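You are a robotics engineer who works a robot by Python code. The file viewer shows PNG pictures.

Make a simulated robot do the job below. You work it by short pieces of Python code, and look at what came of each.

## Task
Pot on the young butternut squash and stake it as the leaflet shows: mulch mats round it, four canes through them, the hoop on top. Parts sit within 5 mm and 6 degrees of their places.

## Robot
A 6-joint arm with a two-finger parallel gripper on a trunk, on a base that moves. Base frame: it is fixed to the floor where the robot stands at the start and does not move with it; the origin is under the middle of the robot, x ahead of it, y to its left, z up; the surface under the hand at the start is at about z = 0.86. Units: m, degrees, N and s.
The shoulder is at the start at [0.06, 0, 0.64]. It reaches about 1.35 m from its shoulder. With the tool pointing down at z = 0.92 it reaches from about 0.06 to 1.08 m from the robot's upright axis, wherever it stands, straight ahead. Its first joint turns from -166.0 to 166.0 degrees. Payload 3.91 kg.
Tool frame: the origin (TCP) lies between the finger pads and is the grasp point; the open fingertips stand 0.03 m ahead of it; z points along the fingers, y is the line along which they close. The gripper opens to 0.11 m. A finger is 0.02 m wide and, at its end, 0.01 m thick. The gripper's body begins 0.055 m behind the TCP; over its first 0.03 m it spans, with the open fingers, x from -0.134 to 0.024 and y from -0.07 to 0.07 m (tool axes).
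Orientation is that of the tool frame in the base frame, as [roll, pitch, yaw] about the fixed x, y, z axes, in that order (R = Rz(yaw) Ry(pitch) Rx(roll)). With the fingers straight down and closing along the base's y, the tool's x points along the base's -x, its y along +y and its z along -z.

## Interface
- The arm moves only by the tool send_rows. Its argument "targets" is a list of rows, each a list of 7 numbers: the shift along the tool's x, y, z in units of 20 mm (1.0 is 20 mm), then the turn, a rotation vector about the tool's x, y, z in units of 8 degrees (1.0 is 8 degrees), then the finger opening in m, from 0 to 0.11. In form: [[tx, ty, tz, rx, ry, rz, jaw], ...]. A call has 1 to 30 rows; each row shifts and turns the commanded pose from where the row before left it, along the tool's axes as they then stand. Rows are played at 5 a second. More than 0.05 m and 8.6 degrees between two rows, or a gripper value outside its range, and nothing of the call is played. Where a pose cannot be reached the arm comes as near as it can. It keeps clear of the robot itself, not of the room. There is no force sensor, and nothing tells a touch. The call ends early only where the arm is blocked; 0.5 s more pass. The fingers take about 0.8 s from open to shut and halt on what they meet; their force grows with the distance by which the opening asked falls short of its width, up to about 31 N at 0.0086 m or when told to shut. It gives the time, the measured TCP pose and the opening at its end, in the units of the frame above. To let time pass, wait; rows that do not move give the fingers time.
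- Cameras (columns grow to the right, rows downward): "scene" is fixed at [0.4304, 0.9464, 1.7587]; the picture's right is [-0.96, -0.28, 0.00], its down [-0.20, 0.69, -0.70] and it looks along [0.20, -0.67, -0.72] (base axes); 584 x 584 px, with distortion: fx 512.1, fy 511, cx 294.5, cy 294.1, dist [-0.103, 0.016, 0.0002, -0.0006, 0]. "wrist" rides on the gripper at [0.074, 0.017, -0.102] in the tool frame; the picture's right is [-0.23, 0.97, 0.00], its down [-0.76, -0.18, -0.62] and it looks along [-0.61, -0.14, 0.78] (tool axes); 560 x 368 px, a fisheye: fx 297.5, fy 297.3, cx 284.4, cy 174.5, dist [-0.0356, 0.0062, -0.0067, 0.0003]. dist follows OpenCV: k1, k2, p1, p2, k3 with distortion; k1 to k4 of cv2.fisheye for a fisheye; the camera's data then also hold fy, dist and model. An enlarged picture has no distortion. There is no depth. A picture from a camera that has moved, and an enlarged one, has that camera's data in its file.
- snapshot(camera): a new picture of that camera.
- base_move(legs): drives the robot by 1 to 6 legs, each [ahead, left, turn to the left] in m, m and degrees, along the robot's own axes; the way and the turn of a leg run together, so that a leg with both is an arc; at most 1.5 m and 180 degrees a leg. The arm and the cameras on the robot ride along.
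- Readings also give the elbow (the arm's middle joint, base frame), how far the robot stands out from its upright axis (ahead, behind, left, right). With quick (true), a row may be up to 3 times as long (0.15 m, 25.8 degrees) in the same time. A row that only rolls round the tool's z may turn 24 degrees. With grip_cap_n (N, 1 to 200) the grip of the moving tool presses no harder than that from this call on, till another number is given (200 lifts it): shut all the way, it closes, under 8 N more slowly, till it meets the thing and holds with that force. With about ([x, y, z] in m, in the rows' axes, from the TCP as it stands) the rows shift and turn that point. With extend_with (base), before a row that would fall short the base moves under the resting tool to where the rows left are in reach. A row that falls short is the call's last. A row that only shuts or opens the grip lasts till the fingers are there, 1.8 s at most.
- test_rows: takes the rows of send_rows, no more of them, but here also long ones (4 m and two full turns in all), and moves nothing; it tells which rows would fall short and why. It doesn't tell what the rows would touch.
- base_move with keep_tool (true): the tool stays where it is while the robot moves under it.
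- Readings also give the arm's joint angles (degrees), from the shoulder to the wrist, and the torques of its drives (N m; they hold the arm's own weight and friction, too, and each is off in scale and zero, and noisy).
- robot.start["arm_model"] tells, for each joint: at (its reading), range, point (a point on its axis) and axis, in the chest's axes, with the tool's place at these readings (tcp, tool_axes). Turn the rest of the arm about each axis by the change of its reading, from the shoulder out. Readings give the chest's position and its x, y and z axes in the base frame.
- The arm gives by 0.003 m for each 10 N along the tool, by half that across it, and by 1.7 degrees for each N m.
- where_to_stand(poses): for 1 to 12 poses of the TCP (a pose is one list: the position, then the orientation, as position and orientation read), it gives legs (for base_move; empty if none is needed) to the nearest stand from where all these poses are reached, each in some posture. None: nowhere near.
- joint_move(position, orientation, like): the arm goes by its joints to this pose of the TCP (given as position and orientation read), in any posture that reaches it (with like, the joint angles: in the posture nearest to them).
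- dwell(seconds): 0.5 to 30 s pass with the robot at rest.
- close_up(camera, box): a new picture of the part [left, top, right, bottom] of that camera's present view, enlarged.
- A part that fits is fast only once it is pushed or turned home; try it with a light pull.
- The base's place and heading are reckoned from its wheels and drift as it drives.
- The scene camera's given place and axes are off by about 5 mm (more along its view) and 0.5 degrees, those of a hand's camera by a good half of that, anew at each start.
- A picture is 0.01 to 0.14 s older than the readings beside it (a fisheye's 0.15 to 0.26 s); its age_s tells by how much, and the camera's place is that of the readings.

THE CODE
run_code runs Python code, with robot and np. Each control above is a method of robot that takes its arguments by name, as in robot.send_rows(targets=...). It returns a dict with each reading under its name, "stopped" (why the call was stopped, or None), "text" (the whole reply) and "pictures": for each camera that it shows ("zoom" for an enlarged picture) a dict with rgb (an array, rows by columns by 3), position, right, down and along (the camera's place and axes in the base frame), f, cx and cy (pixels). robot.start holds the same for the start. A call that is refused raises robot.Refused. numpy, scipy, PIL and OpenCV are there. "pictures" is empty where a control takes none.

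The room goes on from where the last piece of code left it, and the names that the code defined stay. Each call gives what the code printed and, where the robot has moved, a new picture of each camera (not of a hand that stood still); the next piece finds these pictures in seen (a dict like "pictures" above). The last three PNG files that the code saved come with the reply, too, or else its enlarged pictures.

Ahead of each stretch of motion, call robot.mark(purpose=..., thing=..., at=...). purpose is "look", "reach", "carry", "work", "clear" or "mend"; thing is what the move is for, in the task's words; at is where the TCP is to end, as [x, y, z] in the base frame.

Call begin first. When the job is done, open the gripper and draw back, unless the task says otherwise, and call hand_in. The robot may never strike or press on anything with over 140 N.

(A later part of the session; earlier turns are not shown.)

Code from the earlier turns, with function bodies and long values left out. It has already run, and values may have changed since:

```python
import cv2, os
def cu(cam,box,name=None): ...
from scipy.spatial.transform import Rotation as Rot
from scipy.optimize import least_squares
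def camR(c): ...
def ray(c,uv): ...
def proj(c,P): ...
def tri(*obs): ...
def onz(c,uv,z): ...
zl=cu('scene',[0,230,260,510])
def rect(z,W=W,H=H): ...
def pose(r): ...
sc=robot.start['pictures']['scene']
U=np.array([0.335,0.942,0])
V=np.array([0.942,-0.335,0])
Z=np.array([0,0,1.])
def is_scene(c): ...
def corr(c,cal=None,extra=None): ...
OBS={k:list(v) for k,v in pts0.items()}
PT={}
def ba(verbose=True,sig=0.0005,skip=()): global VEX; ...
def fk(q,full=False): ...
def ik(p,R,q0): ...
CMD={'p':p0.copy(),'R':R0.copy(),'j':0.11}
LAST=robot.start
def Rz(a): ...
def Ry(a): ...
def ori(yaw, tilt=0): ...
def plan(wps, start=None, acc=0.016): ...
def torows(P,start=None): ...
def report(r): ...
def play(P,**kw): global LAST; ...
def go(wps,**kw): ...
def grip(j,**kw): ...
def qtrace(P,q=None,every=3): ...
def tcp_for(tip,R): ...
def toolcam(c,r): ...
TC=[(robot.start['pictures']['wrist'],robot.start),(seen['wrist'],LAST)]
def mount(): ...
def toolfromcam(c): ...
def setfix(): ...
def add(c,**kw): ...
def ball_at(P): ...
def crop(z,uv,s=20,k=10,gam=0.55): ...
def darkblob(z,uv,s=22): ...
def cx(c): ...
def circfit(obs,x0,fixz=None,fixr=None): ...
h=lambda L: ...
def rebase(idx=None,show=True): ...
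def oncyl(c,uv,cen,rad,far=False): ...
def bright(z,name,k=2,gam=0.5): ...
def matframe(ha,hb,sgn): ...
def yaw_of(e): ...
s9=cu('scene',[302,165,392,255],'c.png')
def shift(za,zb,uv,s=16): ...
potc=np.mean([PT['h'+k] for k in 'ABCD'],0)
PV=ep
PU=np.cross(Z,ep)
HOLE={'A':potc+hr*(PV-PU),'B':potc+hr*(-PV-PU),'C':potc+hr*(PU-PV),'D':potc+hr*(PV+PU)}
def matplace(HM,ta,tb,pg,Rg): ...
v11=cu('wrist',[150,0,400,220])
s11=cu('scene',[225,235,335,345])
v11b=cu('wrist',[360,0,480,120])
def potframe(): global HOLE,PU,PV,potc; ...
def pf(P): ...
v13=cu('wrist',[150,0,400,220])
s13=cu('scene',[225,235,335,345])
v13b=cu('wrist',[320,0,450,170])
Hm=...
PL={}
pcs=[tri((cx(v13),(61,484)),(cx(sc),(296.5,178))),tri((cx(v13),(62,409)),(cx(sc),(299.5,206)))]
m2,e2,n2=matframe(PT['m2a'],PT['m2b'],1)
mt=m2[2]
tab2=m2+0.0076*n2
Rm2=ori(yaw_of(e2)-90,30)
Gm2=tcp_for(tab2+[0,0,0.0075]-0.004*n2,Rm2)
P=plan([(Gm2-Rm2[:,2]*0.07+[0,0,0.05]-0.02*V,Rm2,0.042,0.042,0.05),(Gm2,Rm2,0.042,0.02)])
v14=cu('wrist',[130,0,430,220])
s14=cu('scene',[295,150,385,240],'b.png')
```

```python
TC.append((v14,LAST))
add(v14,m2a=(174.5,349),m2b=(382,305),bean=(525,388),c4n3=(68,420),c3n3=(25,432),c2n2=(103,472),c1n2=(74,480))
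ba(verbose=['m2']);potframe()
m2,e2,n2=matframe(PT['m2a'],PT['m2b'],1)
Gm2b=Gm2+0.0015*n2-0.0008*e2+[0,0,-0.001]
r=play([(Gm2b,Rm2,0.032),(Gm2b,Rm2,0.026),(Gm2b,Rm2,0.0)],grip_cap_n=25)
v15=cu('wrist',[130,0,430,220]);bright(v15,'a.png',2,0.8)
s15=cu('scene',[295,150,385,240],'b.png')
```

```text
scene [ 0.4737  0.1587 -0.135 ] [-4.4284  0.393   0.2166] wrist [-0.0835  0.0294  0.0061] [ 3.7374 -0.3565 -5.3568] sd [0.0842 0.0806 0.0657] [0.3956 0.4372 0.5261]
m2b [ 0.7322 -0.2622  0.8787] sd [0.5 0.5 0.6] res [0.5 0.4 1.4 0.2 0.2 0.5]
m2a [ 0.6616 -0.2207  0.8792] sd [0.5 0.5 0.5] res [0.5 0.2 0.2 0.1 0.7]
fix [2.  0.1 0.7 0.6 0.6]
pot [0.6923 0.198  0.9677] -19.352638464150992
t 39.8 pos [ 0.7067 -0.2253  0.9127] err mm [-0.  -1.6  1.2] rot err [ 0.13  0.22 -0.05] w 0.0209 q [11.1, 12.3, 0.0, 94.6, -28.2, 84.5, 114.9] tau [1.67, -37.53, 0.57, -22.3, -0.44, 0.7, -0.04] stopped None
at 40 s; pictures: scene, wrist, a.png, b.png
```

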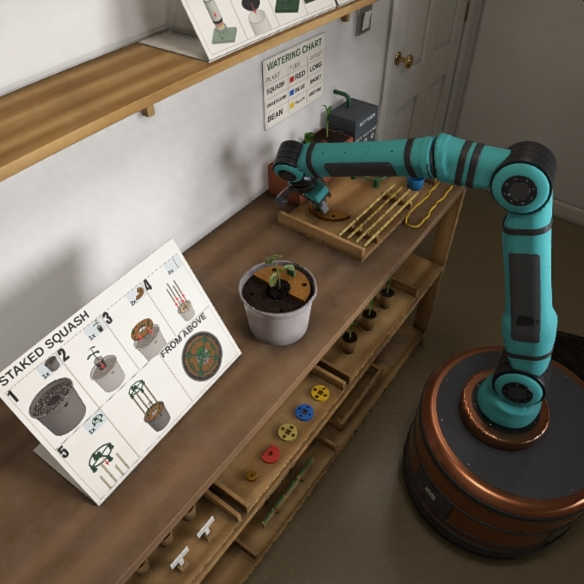

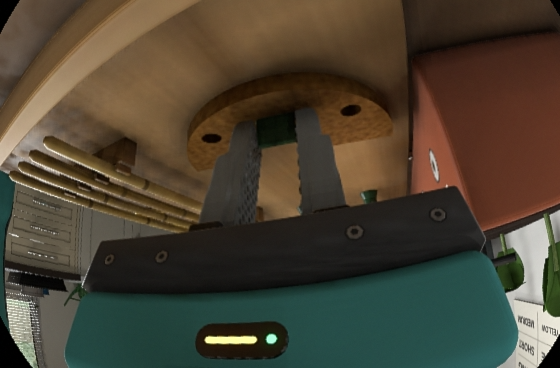

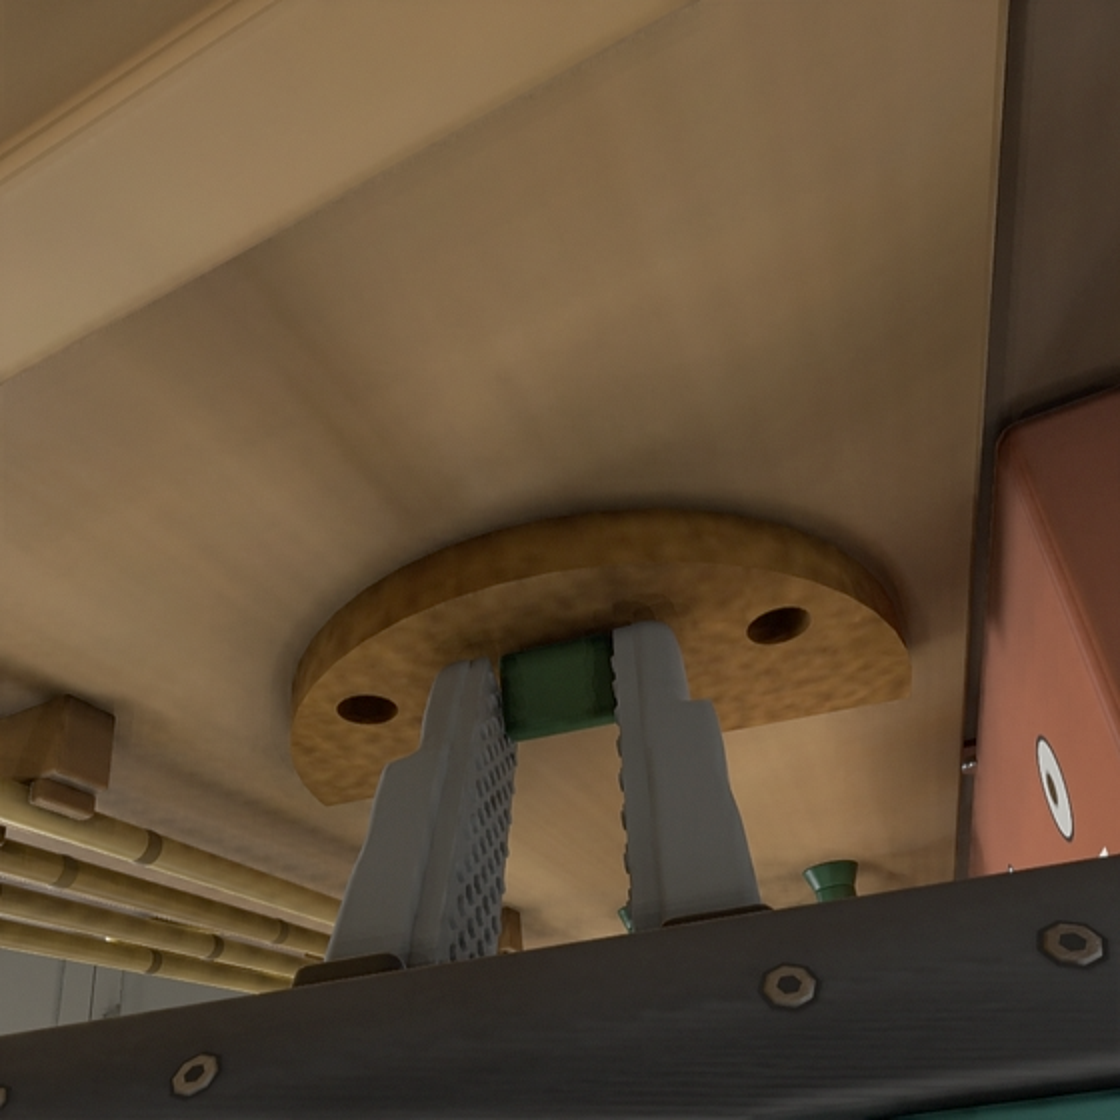

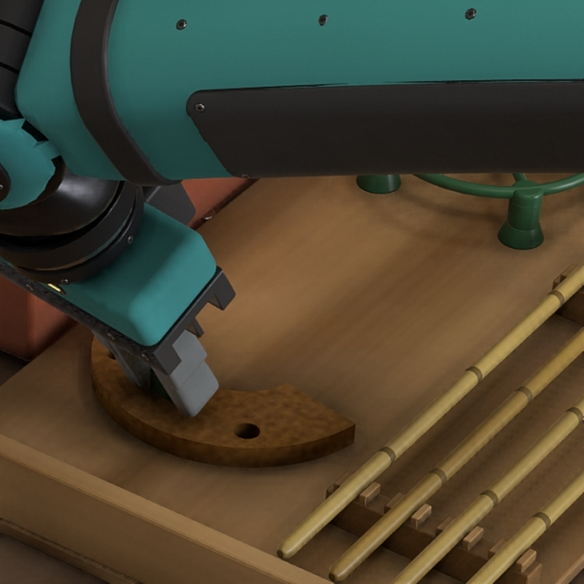

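```python
TC.append((v15,LAST))
o,d=ray(cx(zl),(523,250));Pb=o+d*(0.865-o[2])/d[2];o,d=ray(cx(zl),(385,20));Pt=o+d*(Pb@PU-o@PU)/(d@PU);print('leaflet right edge',pf(Pb),pf(Pt))
mt=m2[2]
HM=[onz(corr(v15),(183.3,354.3),mt),onz(corr(v15),(389,312.3),mt)]
d=shift(s14,s15,(248,433));print(HM,PT['m2a']+onz(cx(s15),np.array((248,433))+d,mt)-onz(cx(s14),(248,433),mt),PT['m2a'],PT['m2b'],np.linalg.norm(HM[0]-HM[1]))
pg,Rg=CMD['p'].copy(),CMD['R'].copy()
Pm2,Rpm2=matplace(HM,HOLE['C'],HOLE['D'],pg,Rg);print(Pm2)
P=plan([(pg+[0,0,0.085]-0.02*PV+0.01*PU,Rg,0,0.03,0.05),(Pm2-0.11*PV-0.16*PU+[0,0,0.04],Rpm2,0,0.042,0.08),(Pm2-0.108*PV+0.014*PU+[0,0,0.026],Rpm2,0,0.035,0.035),(Pm2+0.006*PU+[0,0,0.019],Rpm2,0,0.022)])
qtrace(P,every=4)
for p,R,j in P[-14:]: print(pf(p-Pm2+potc))
```

```text
leaflet right edge [  10.1  120.6 -102.7] [166.7 120.6 149.2]
[array([ 0.6634, -0.2234,  0.879 ]), array([ 0.7335, -0.2647,  0.879 ])] [ 0.6625 -0.2219  0.8792] [ 0.6616 -0.2207  0.8792] [ 0.7322 -0.2622  0.8787] 0.08131946670675033
[0.71   0.2581 1.0108]
0 [ 0.705 -0.222  0.921] [ 11.  12.   0.  94. -28.  85. 115.]
4 [ 0.674 -0.164  1.003] [  6.   7.   0.  92. -28.  93. 114.]
8 [ 0.616 -0.016  1.026] [ -7.   1.   0.  97. -25.  98. 122.]
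12 [0.567 0.137 1.046] [-23.  -0.   0.  96. -22. 105. 131.]
16 [0.602 0.277 1.039] [-33.   9.   0.  86. -19. 109. 140.]
20 [0.684 0.276 1.032] [-29.  16.   0.  78. -20. 109. 136.]
22 [0.712 0.264 1.03 ] [-28.  18.   0.  75. -21. 109. 134.]
[ -24.3 -259.3   21.1]
[ -50.6 -228.8   26.9]
[ -75.5 -197.2   32.2]
[ -94.4 -161.4   35.3]
[-105.6 -122.4   35.8]
[-109.1  -83.    33.8]
[-108.7  -49.2   31.1]
[-108.3  -17.6   28.5]
[-97.2   6.4  25.8]
[-72.3  11.4  23.7]
[-51.1   9.8  22.3]
[-29.9   8.2  20.9]
[-9.4  6.7 19.6]
[ 0.  6. 19.]
at 40 s; pictures: none, as the robot has not moved
```

```python
robot.mark(purpose='carry',thing='mulch mat',at=Pm2.tolist())
r=play(P)
v16=cu('wrist',[130,0,430,220]);bright(v16,'a.png',2,0.7)
s16=cu('scene',[225,235,335,345]);bright(s16,'b.png',2,0.6)
print({k:np.round(proj(corr(v16),p)[0]*2) for k,p in PT.items() if k[0] in 'hp' and np.all(abs(proj(corr(v16),p)[0]-280)<280)})
```

```text
t 45.6 pos [0.7127 0.2615 1.0303] err mm [ 0.7 -2.2  0.5] rot err [-0.09  0.03 -0.07] w 0.0209 q [-27.8, 17.3, 0.0, 75.5, -21.3, 108.6, 134.0] tau [2.53, -42.68, 0.93, -23.19, -0.45, 0.97, -0.05] stopped None
{'hub': array([842., 936.]), 'holeA': array([745., 715.]), 'hoopA': array([798., 911.]), 'hA': array([757., 703.]), 'hB': array([493., 755.]), 'hC': array([383., 601.]), 'hD': array([759., 518.]), 'p_B': array([497., 788.]), 'p_A': array([771., 735.]), 'p_o1': array([347., 752.]), 'p_i1': array([500., 723.]), 'p_i2': array([718., 680.])}
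at 46 s; pictures: scene, wrist, a.png, b.png
```

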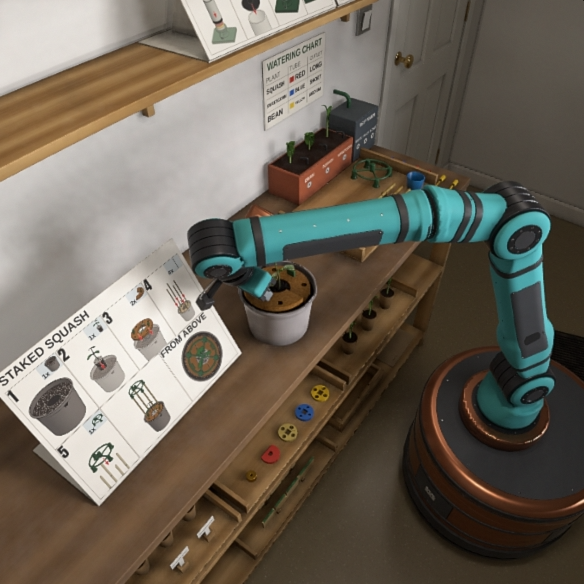

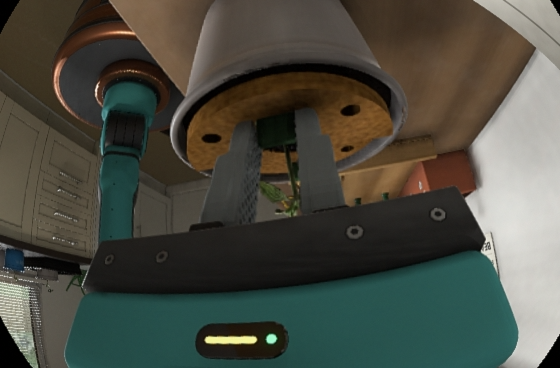

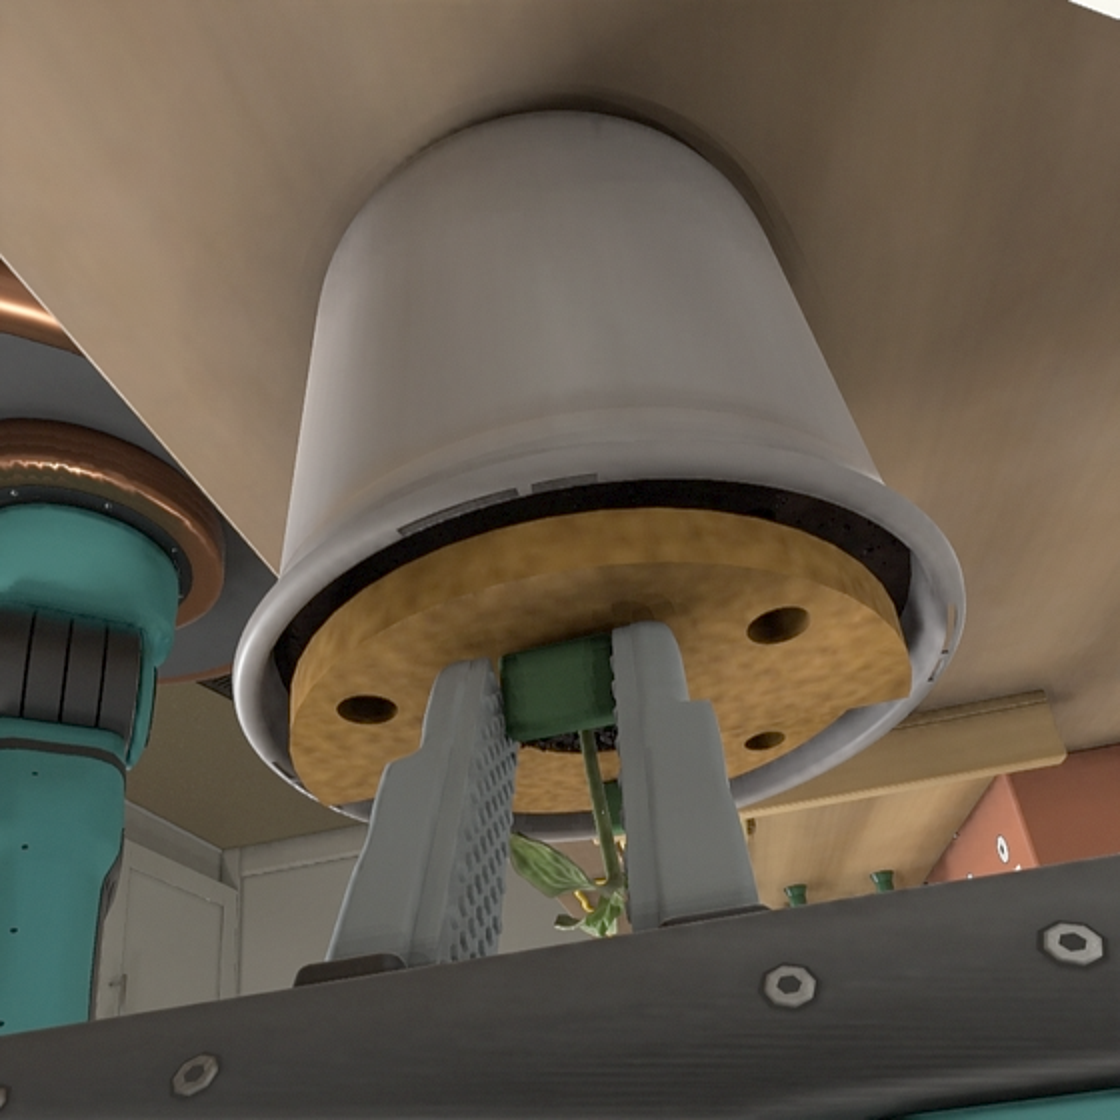

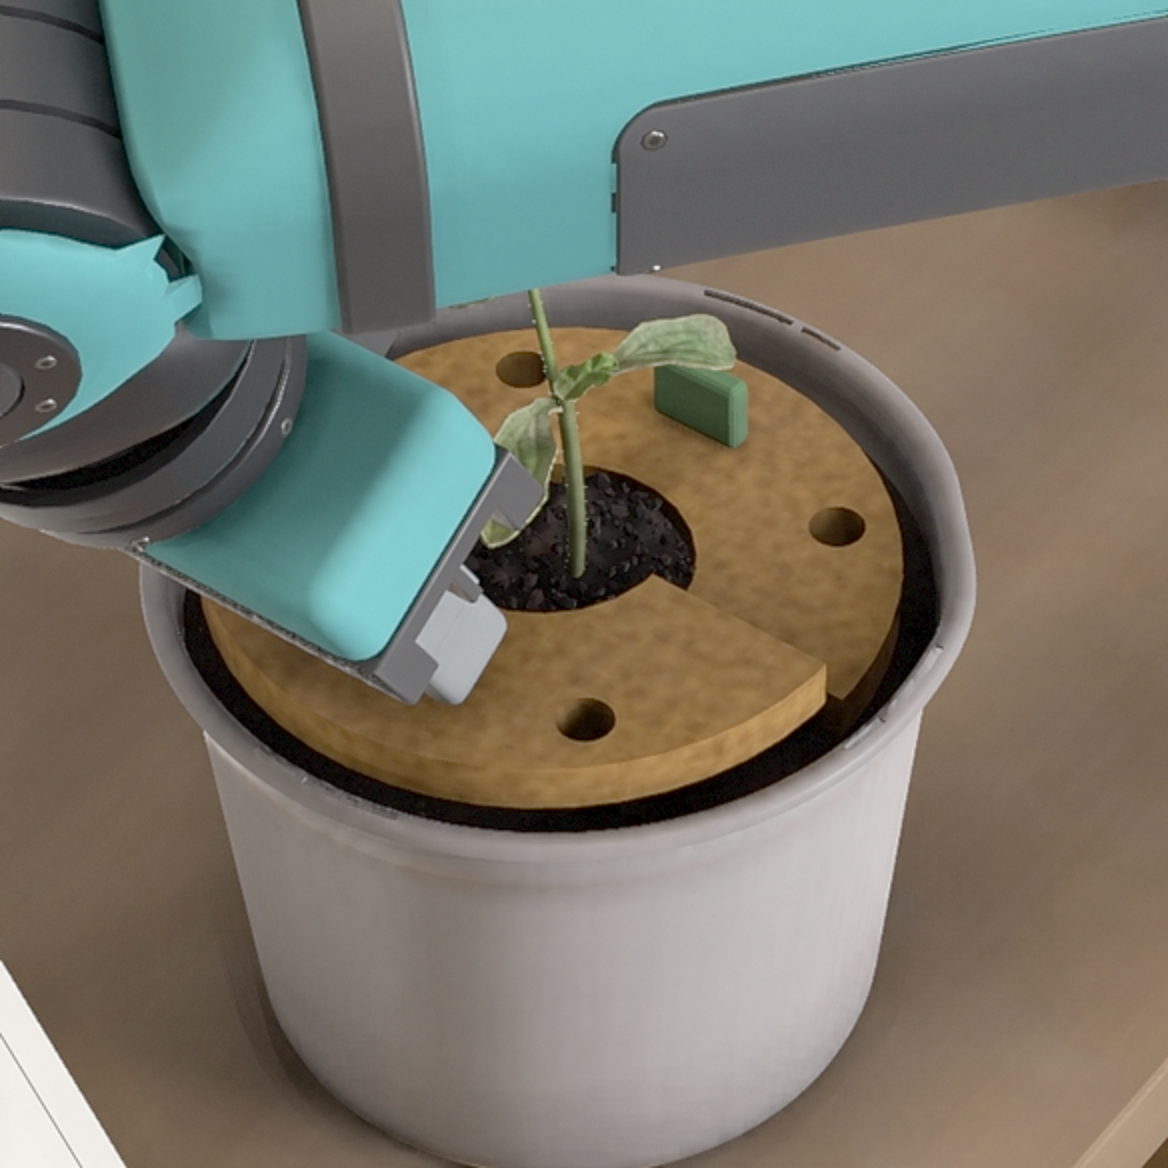

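```python
TC.append((v16,LAST))
add(v16,p_A=(382,370),k2_C=(183.3,354.3),k2_o=(163.5,402.5),sq=(478,417.5) ,bean=(501,424));OBS['sq'].pop()
add(s16,k2_C=(292.3,359.5),k2_o=(412.5,331.3))
ba(verbose=False);potframe()
zc=PT['k2_C'][2]
print(pf(PT['k2_C']),pf(PT['k2_o']),'D',pf(onz(cx(v16),(389,312.3),zc)),'far corner',pf(onz(cx(v16),(455,348),zc)),'inner',pf(onz(cx(s16),(327,287),zc)))
for k in ('p_A','p_B','p_o1','p_i1','p_i2','hA','hB','hC','hD'): print(k,pf(PT[k]))
print('expected top z',(CMD['p'][2]-pg[2]+mt-potc[2])*1000)
```

```text
scene [ 0.4741  0.1475 -0.1453] [-3.9415  0.3565  0.547 ] wrist [-0.0992  0.0576 -0.0056] [ 3.665  -0.3934 -5.4189] sd [0.0728 0.0666 0.0631] [0.3493 0.4153 0.5185]
fix [2.1 0.1 0.7 0.6 0.6]
pot [0.6921 0.198  0.9678] -19.263453102431757
[-42.   46.9  29.2] [-70.8   6.4  28.8] D [39.2 46.6 29.2] far corner [69.7  5.8 29.2] inner [-29.1   6.6  29.2]
p_A [ 41.  -41.4  11.4]
p_B [-40.4 -41.3  11.2]
p_o1 [-69.7  -1.6  11.2]
p_i1 [-27.9  -1.5  11.6]
p_i2 [28.2 -1.8 11.6]
hA [ 40.3 -40.7   0.1]
hB [-40.4 -41.5  -0.6]
hC [-40.6  41.3   0.2]
hD [40.7 40.9  0.3]
expected top z 29.423700148609512
at 46 s; pictures: none, as the robot has not moved
```

```python
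pc,Rc=CMD['p'].copy(),CMD['R'].copy()
tgt=pc+0.0013*PV-0.0058*PU+[0,0,-0.0186]
robot.mark(purpose='carry',thing='mulch mat',at=tgt.tolist())
r=go([(pc+0.001*PV-0.002*PU+[0,0,-0.0155],Rc,0,0.007,0.003),(tgt,Rc,0,0.003)])
v17=cu('wrist',[130,0,430,220]);bright(v17,'a.png',2,0.7)
s17=cu('scene',[225,235,335,345]);bright(s17,'b.png',2,0.6)
```

```text
t 46.7 pos [0.7118 0.2576 1.0206] err mm [ 0.5 -0.2  9.4] rot err [-0.43 -0.03 -0.07] w 0.0209 q [-27.5, 17.2, 0.0, 76.8, -21.4, 107.6, 134.1] tau [3.6, -26.89, 0.8, -9.74, 1.01, -0.41, -0.06] stopped None
at 47 s; pictures: scene, wrist, a.png, b.png
```

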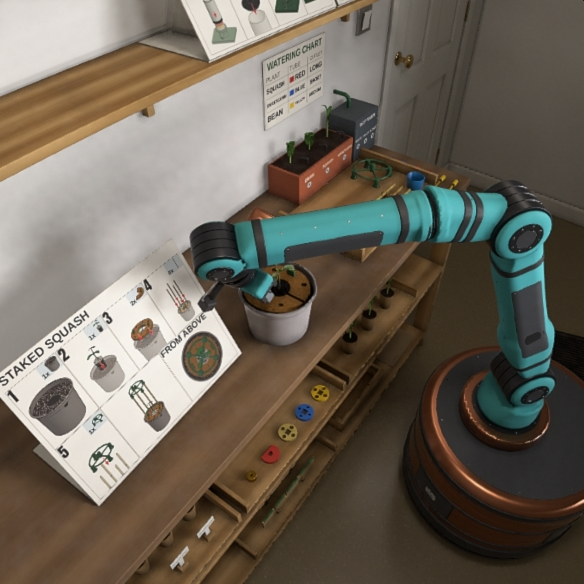

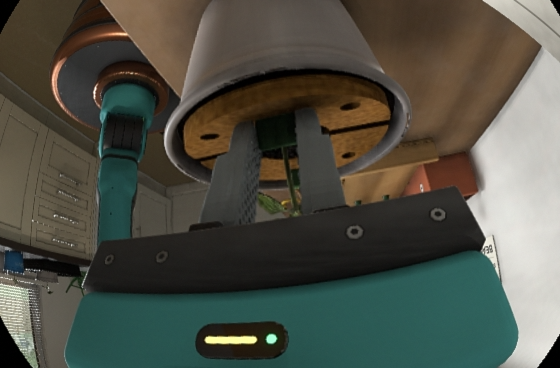

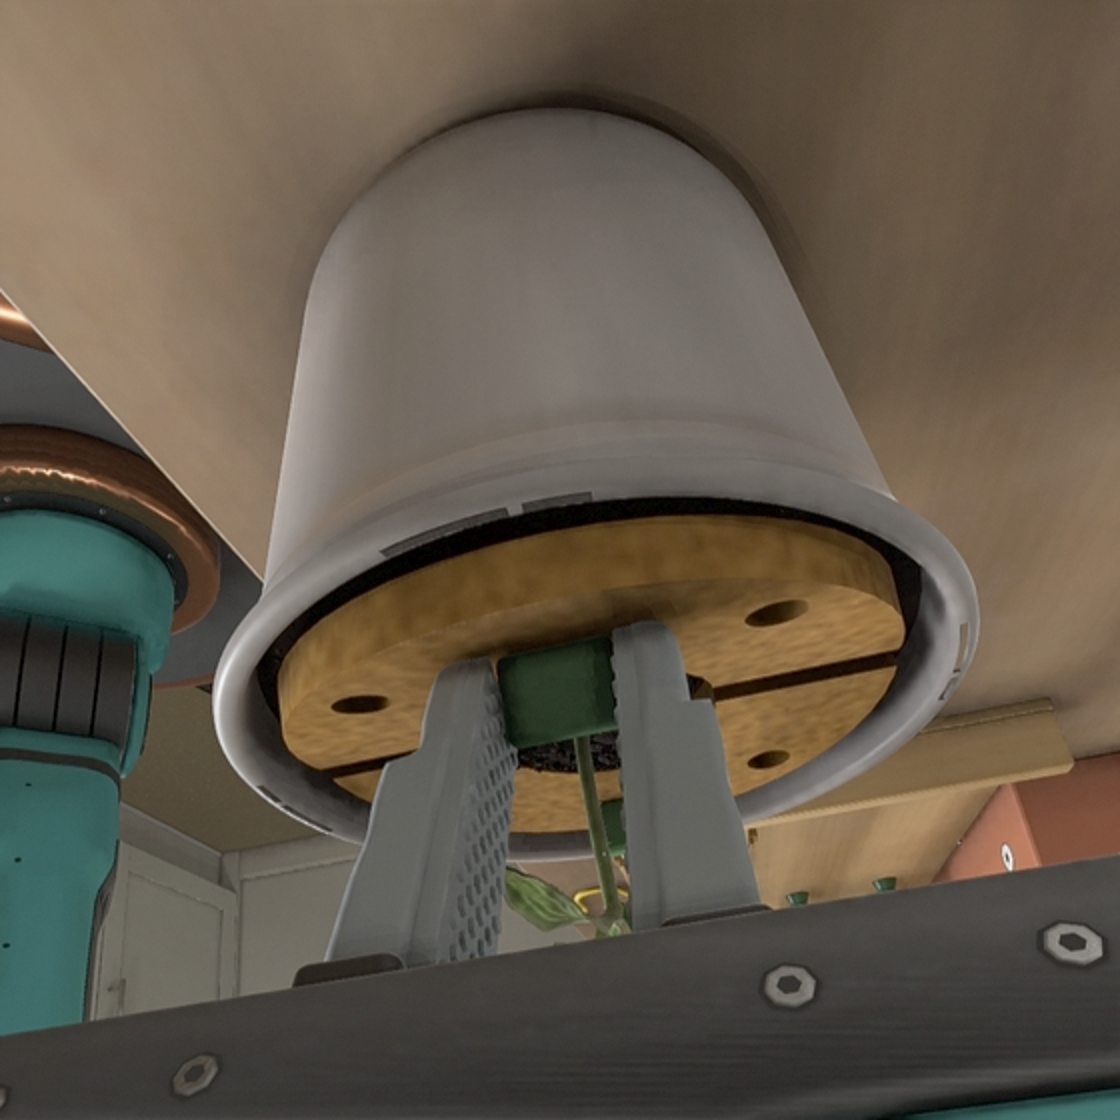

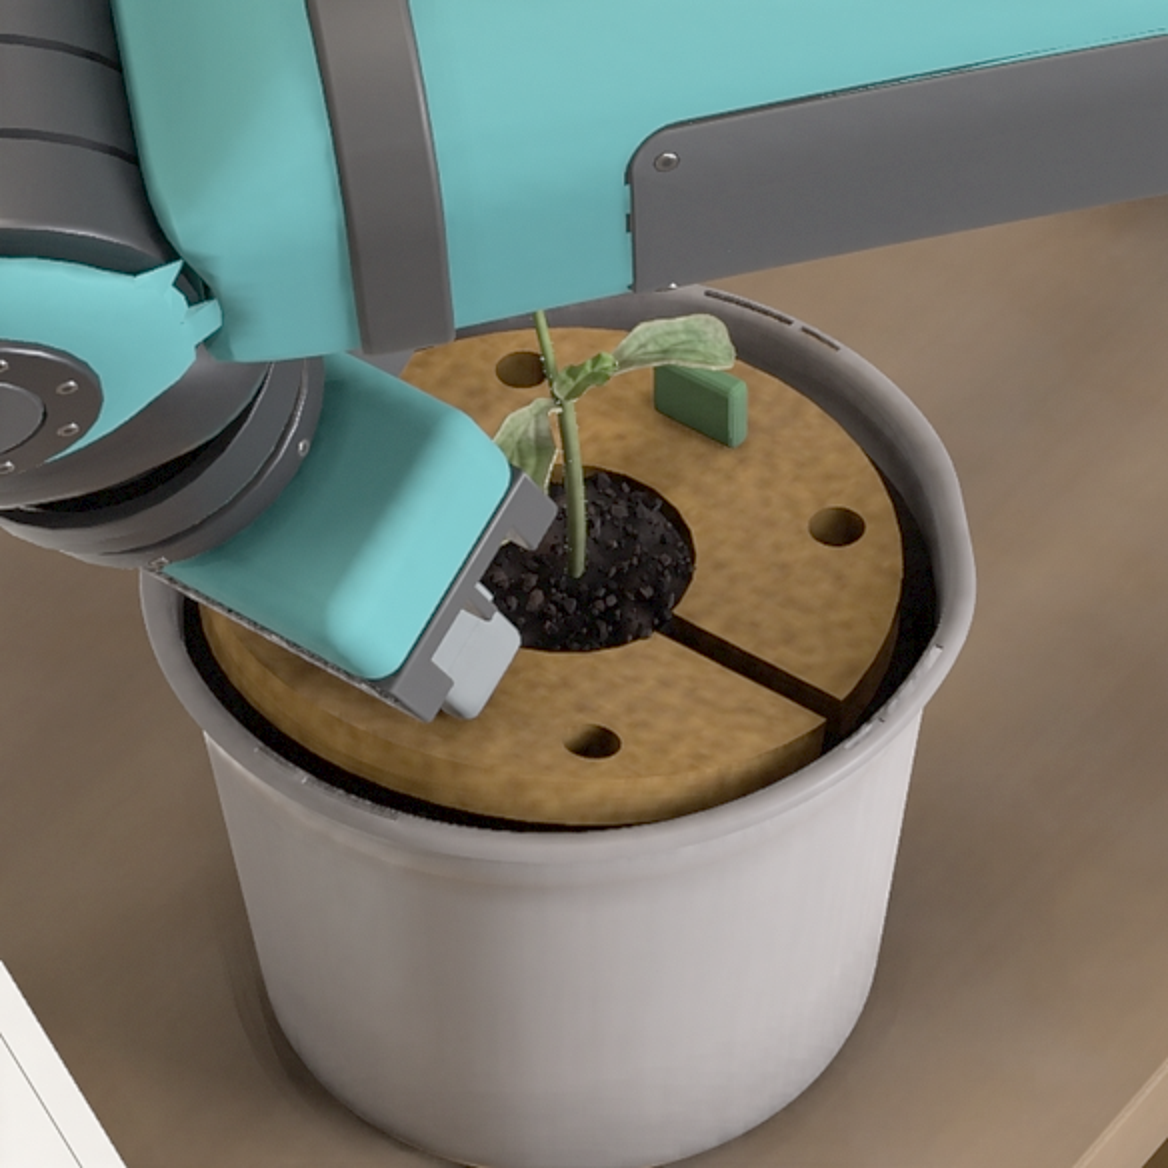

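```python
c17=cx(s17)
print('loaded: C',pf(tri((c17,(296.3,371)),(corr(v17),(179.5,352)))[0]))
pc=CMD['p'].copy()
tgt=pc+[0,0,0.0125]+0.0005*PU
robot.mark(purpose='mend',thing='mulch mat',at=tgt.tolist())
r=go([(tgt,CMD['R'],0,0.008)])
v18=cu('wrist',[130,0,430,220]);bright(v18,'a.png',2,0.7)
s18=cu('scene',[225,235,335,345]);bright(s18,'b.png',2,0.6)
```

```text
loaded: C [-42.4  45.   21.6]
t 47.6 pos [0.7138 0.2577 1.024 ] err mm [ 2.4 -0.6  0.3] rot err [-0.12 -0.05 -0.02] w 0.0209 q [-27.4, 17.0, 0.0, 76.6, -21.3, 107.7, 133.9] tau [1.57, -42.94, 0.84, -22.56, -0.43, 0.8, -0.05] stopped None
at 48 s; pictures: scene, wrist, a.png, b.png
```

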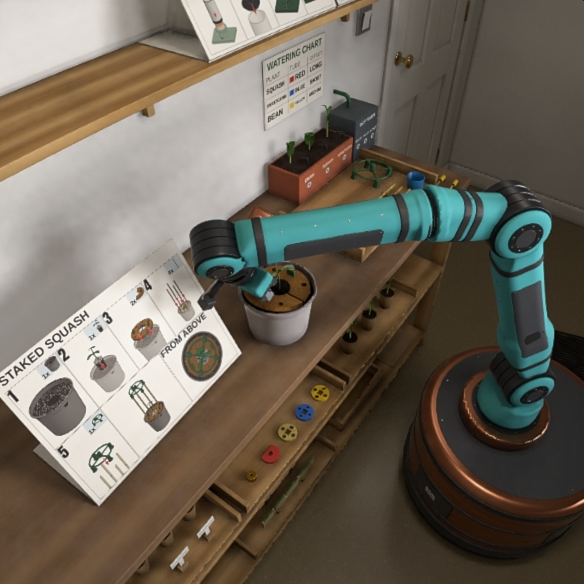

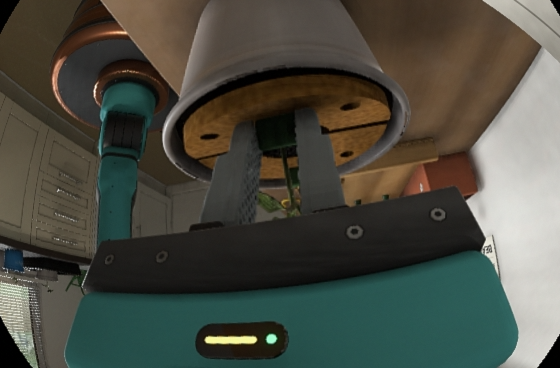

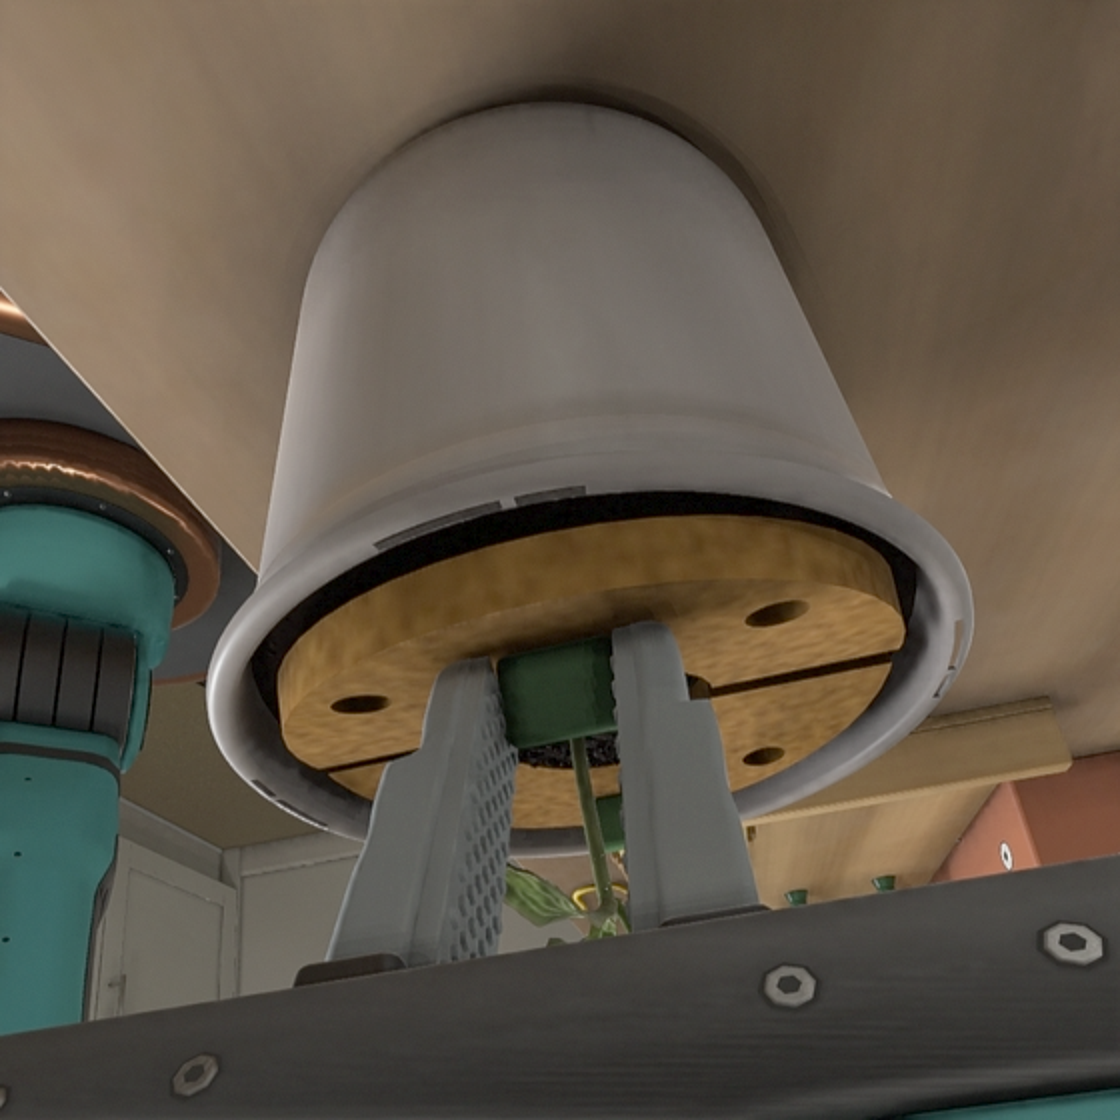

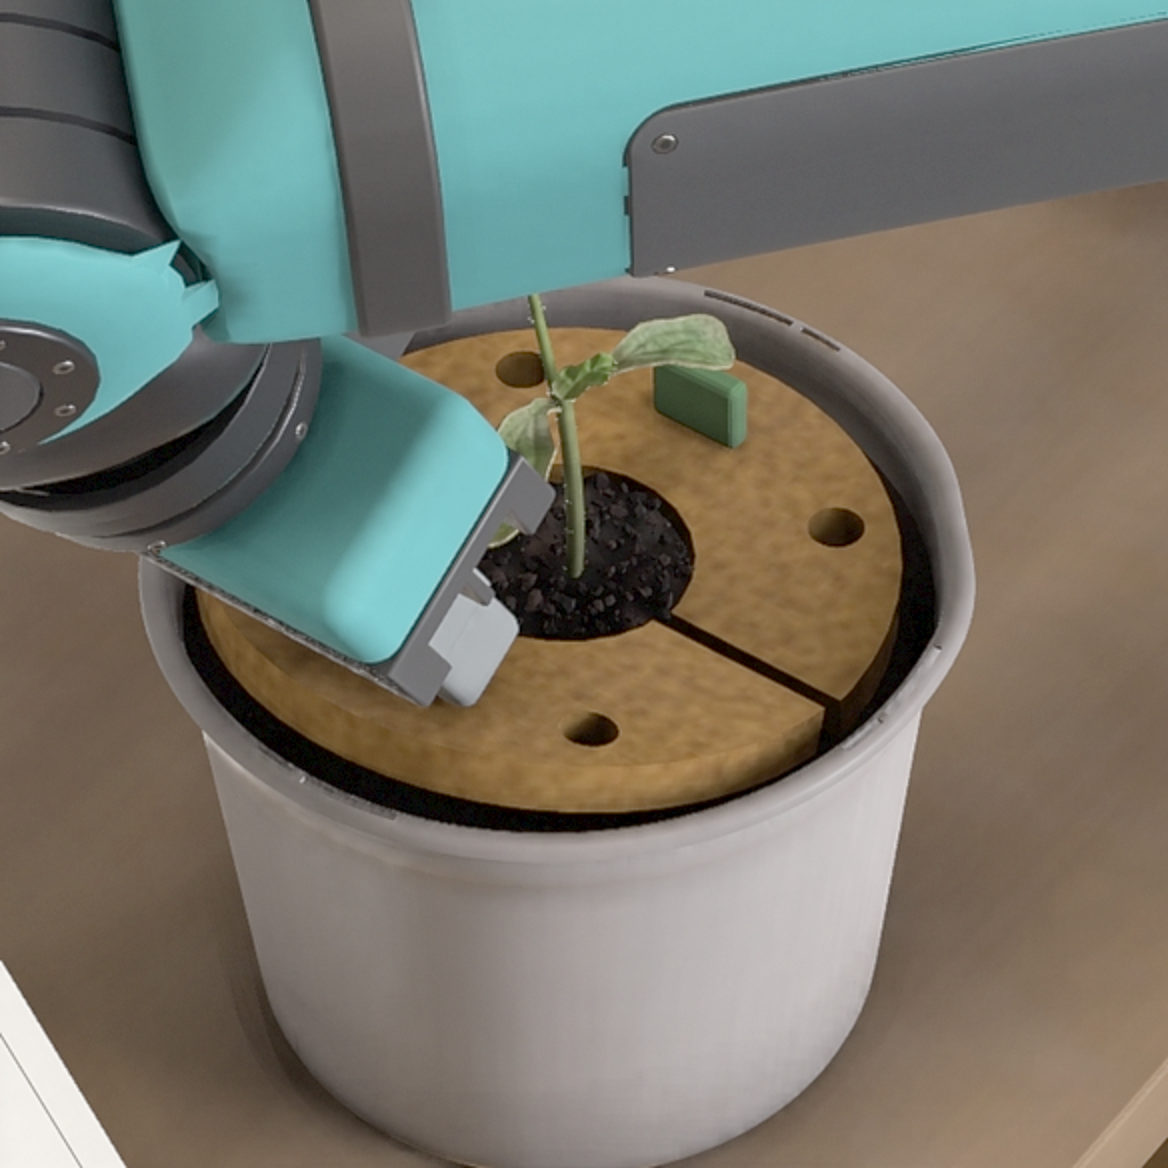

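```python
TC.append((v18,LAST))
add(v18,p_A=(381.8,378),bean=(503,428))
add(v18,k3_C=(179.5,352));add(s18,k3_C=(295,364.5))
ba(verbose=False);potframe()
PR=np.array([PV,PU,Z]).T
def fitmat(obs,edges=()):
    def T(x,P): return potc+PR@(Rot.from_rotvec(x[3:]).apply(np.array(P)/1000)+x[:3])
    def f(x):
        e=[]
        for c,uv,P in obs:
            o,d=ray(cx(c),uv);e+=list(np.cross(T(x,P)-o,d)*1000)
        for c,uv,rad,zz in edges:
            o,d=ray(cx(c),uv);Rm=PR@Rot.from_rotvec(x[3:]).as_matrix();oo=Rm.T@(o-T(x,[0,0,0]))*1000;dd=Rm.T@d
            Q=oo+dd*(zz-oo[2])/dd[2];e.append((np.hypot(*Q[:2])-rad)*abs(dd[2]))
        return e
    s=least_squares(f,[0,0,0.02,0,0,0],x_scale=0.001);print('centre',s.x[:3]*1000,'rot',np.degrees(s.x[3:]),np.round(s.fun,1));return s.x
xm=fitmat([(v18,(179.5,352),(-40.7,40.9,0)),(v18,(388.5,306),(40.7,40.9,0)),(s18,(295,364.5),(-40.7,40.9,0)),(s18,(411,353.5),(-70.2,0.7,0)),(s18,(330,307.5),(-28,0.7,0)),(v18,(446,325),(70.2,0.7,0))],
 [(v18,(280,257.5+0),70.3,-10.5)][:0]+[(s18,(280,406),70.3,-10.5),(s18,(200,392),70.3,-10.5),(v18,(330,257.5),70.3,-10.5),(v18,(220,278),70.3,-10.5)])
xm0=fitmat([(v16,(183.3,354.3),(-40.7,40.9,0)),(v16,(389,312.3),(40.7,40.9,0)),(s16,(292.3,359.5),(-40.7,40.9,0)),(s16,(412.5,331.3),(-70.2,0.7,0)),(s16,(327,287),(-28,0.7,0)),(v16,(455,348),(70.2,0.7,0))],
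 [(s16,(280,404),70.3,-10.5),(v16,(320,253.5),70.3,-10.5)])
print('soil edge',circfit([(s13,(p[0]/2,p[1]/2)) for p in [(185,600),(200,545),(240,480),(290,437)]]+[(v13b,(p[0]/2,p[1]/2)) for p in [(878,200),(850,330),(770,460),(640,585),(500,672),(350,730)]],[*potc,0.076],potc[2]))
print('rim inner',circfit([(v13b,(p[0]/2,p[1]/2)) for p in [(330,65),(450,30),(600,15),(750,35),(860,85)]],[*potc,0.076],potc[2]+0.012))
```

```text
scene [ 0.47    0.1618 -0.1499] [-4.2236  0.2129  0.7722] wrist [-0.0588  0.056  -0.0129] [ 3.6371 -0.2654 -5.3291] sd [0.0678 0.0605 0.0624] [0.3328 0.4062 0.5146]
fix [2.  0.1 0.7 0.6 0.6]
pot [0.6921 0.1979 0.9678] -19.27518764685531
centre [-1.0336  4.2739 14.5874] rot [11.5561  1.4154 -0.9401] [ 0.   0.  -0.1 -0.2 -0.   0.1 -0.3  0.4 -0.4  0.6 -0.6  0.7 -0.8  0.1 -0.3  0.4  0.  -0.1  0.2  0.3 -0.4  0.2]
centre [-1.3565  6.6397 30.023 ] rot [-0.2754 -0.3514  0.3417] [-0.1 -0.1  0.2 -0.1  0.2 -0.2 -0.1 -0.  -0.  -0.  -0.3  0.2 -0.   0.1 -0.1  0.1 -0.   0.   0.4 -0.1]
soil edge (array([0.6942, 0.2002, 0.9678, 0.0752]), array([-0.2, -0.2,  0.3,  0. ,  0. , -0.1, -0.1,  0.2,  0.2, -0.3]))
rim inner (array([0.697 , 0.1984, 0.7762, 0.0813]), array([-0.1,  0.2,  0. , -0.1,  0.1]))
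at 48 s; pictures: none, as the robot has not moved
```

```python
def matmove(xc,xt,pc,Rc):
    Rcur=PR@Rot.from_rotvec(xc[3:]).as_matrix();Rt=PR@Rot.from_rotvec(xt[3:]).as_matrix();D=Rt@Rcur.T
    return potc+PR@xt[:3]+D@(pc-(potc+PR@xc[:3])),D@Rc
pc,Rc=CMD['p'].copy(),CMD['R'].copy()
W1=matmove(xm,np.r_[0,0.0008,0.016,xm[3:]*0.8],pc,Rc)
W2=matmove(xm,np.r_[0.0003,0.0004,0.0145,0,0,0],pc,Rc)
P=plan([(*W1,0,0.004,0),(*W2,0,0.016)]);qtrace(P,every=2)
for q in [(0.09,0.035,-0.09),(0.024,0.06,-0.055),(0.01,0.02,0.03)]: print(pf(W2[0]+W2[1]@q))
robot.mark(purpose='mend',thing='mulch mat',at=W2[0].tolist())
r=play(P)
v19=cu('wrist',[130,0,430,220]);bright(v19,'a.png',2,0.7)
s19=cu('scene',[225,235,335,345]);bright(s19,'b.png',2,0.6)
```

```text
0 [0.711 0.258 1.023] [-27.  18.   0.  76. -22. 108. 134.]
2 [0.711 0.257 1.023] [-28.  18.   0.  76. -23. 109. 134.]
4 [0.712 0.259 1.017] [-29.  19.   0.  76. -27. 111. 134.]
6 [0.712 0.261 1.011] [-30.  20.   0.  77. -30. 113. 134.]
[ 29.9 194.3  51.5]
[ 56.  122.2  69.6]
[18.7 54.6 14.5]
t 49.6 pos [0.7128 0.2601 1.0111] err mm [ 0.9 -1.4  0.2] rot err [-0.1   0.13 -0.18] w 0.0209 q [-29.5, 19.4, 0.0, 77.1, -30.0, 112.9, 133.7] tau [1.86, -43.82, 1.1, -22.78, -0.57, 0.83, -0.02] stopped None
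at 50 s; pictures: scene, wrist, a.png, b.png
```

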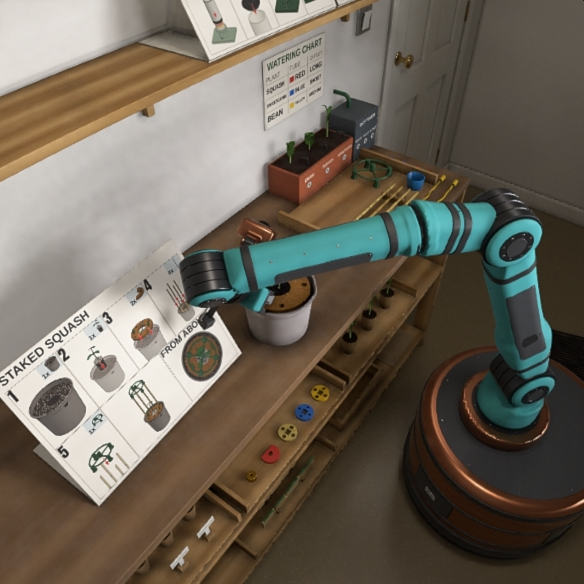

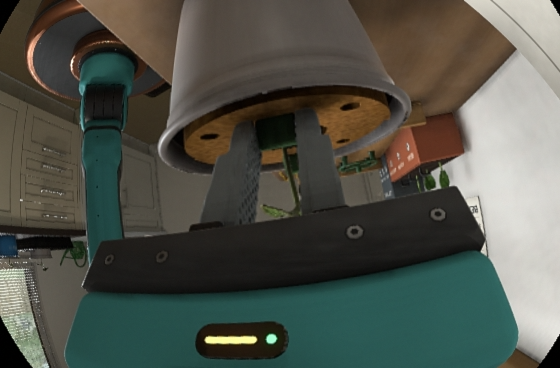

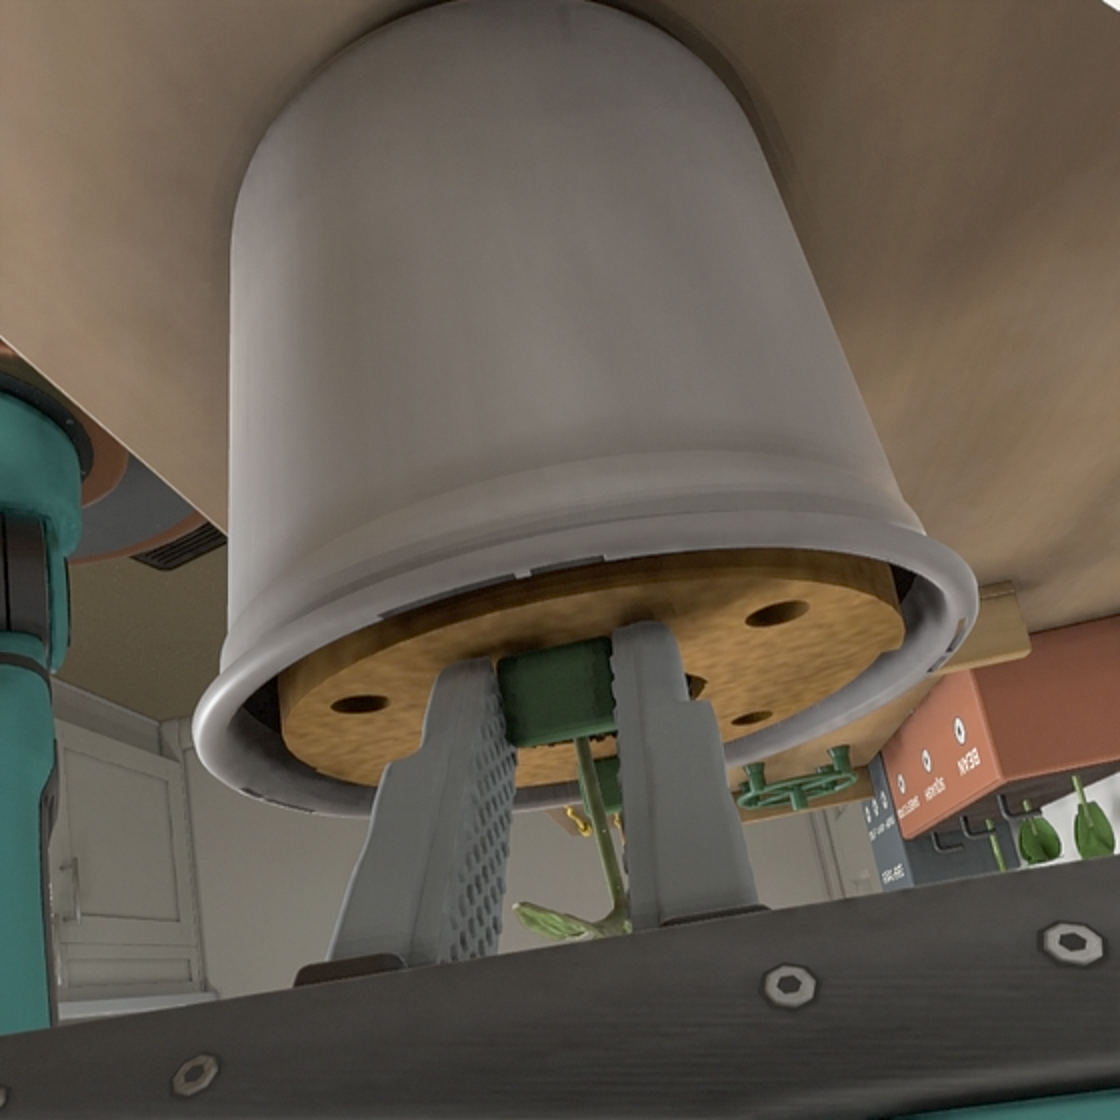

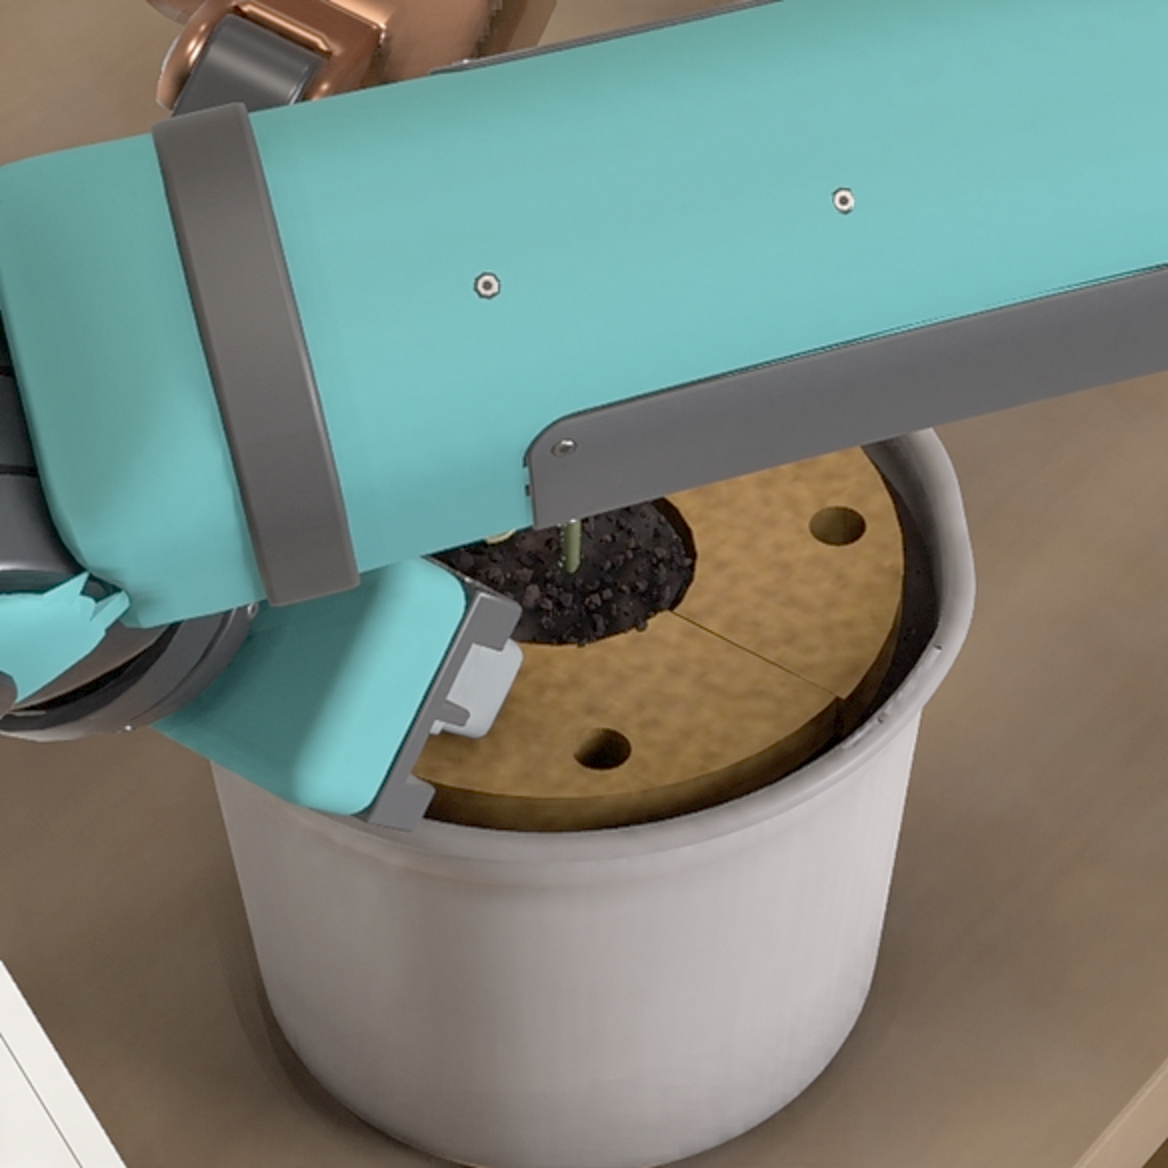

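```python
TC.append((v19,LAST))
add(v19,p_A=(375.5,359),bean=(480,365),sq=(463,380.5),sw=(450.5,392))
add(v19,k4_C=(179.5,352));add(s19,k4_C=(301,374.3))
ba(verbose=False);potframe();PR=np.array([PV,PU,Z]).T
xm2=fitmat([(v19,(179.5,352),(-40.7,40.9,0)),(v19,(388.5,306),(40.7,40.9,0)),(s19,(301,374.3),(-40.7,40.9,0)),(s19,(418,348.5),(-70.2,0.7,0)),(s19,(336,306),(-28,0.7,0)),(v19,(446,325),(70.2,0.7,0))],
 [(s19,(280,399),70.3,0),(s19,(220,392),70.3,0),(v19,(330,290.5),70.3,0)])
print(pf(PT['k4_C']))
```

```text
scene [ 0.4731  0.1878 -0.1686] [-4.6412  0.4     0.7327] wrist [-0.0092  0.07   -0.0392] [ 3.5954 -0.1132 -5.4627] sd [0.0621 0.0543 0.0597] [0.3158 0.3941 0.511 ]
fix [2.  0.1 0.7 0.6 0.6]
pot [0.692  0.1981 0.9678] -19.263566308825983
centre [ 1.6131 -1.6777 11.3569] rot [ 1.509  -0.5315  0.6318] [ 0.   0.2 -0.5  0.  -0.3  0.9 -0.3  0.1 -0.2 -0.  -0.3  0.3  0.2  0.8 -0.7 -0.2 -0.1  0.3  0.   0.2  0. ]
[-39.9  38.8  12.3]
at 50 s; pictures: none, as the robot has not moved
```

```python
tgt=CMD['p']+[0,0,-0.0038]-0.0003*PU
robot.mark(purpose='carry',thing='mulch mat',at=tgt.tolist())
r=go([(tgt,CMD['R'],0,0.003)])
v20=cu('wrist',[130,0,430,220]);bright(v20,'a.png',2,0.7)
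s20=cu('scene',[225,235,335,345]);bright(s20,'b.png',2,0.6)
```

```text
t 50.4 pos [0.713  0.2602 1.0081] err mm [ 1.2 -1.   1. ] rot err [-0.39  0.54  0.06] w 0.0209 q [-29.5, 19.6, 0.0, 77.2, -30.1, 113.2, 133.4] tau [1.58, -42.91, 0.9, -21.02, -0.08, 0.45, 0.19] stopped None
at 50 s; pictures: scene, wrist, a.png, b.png
```

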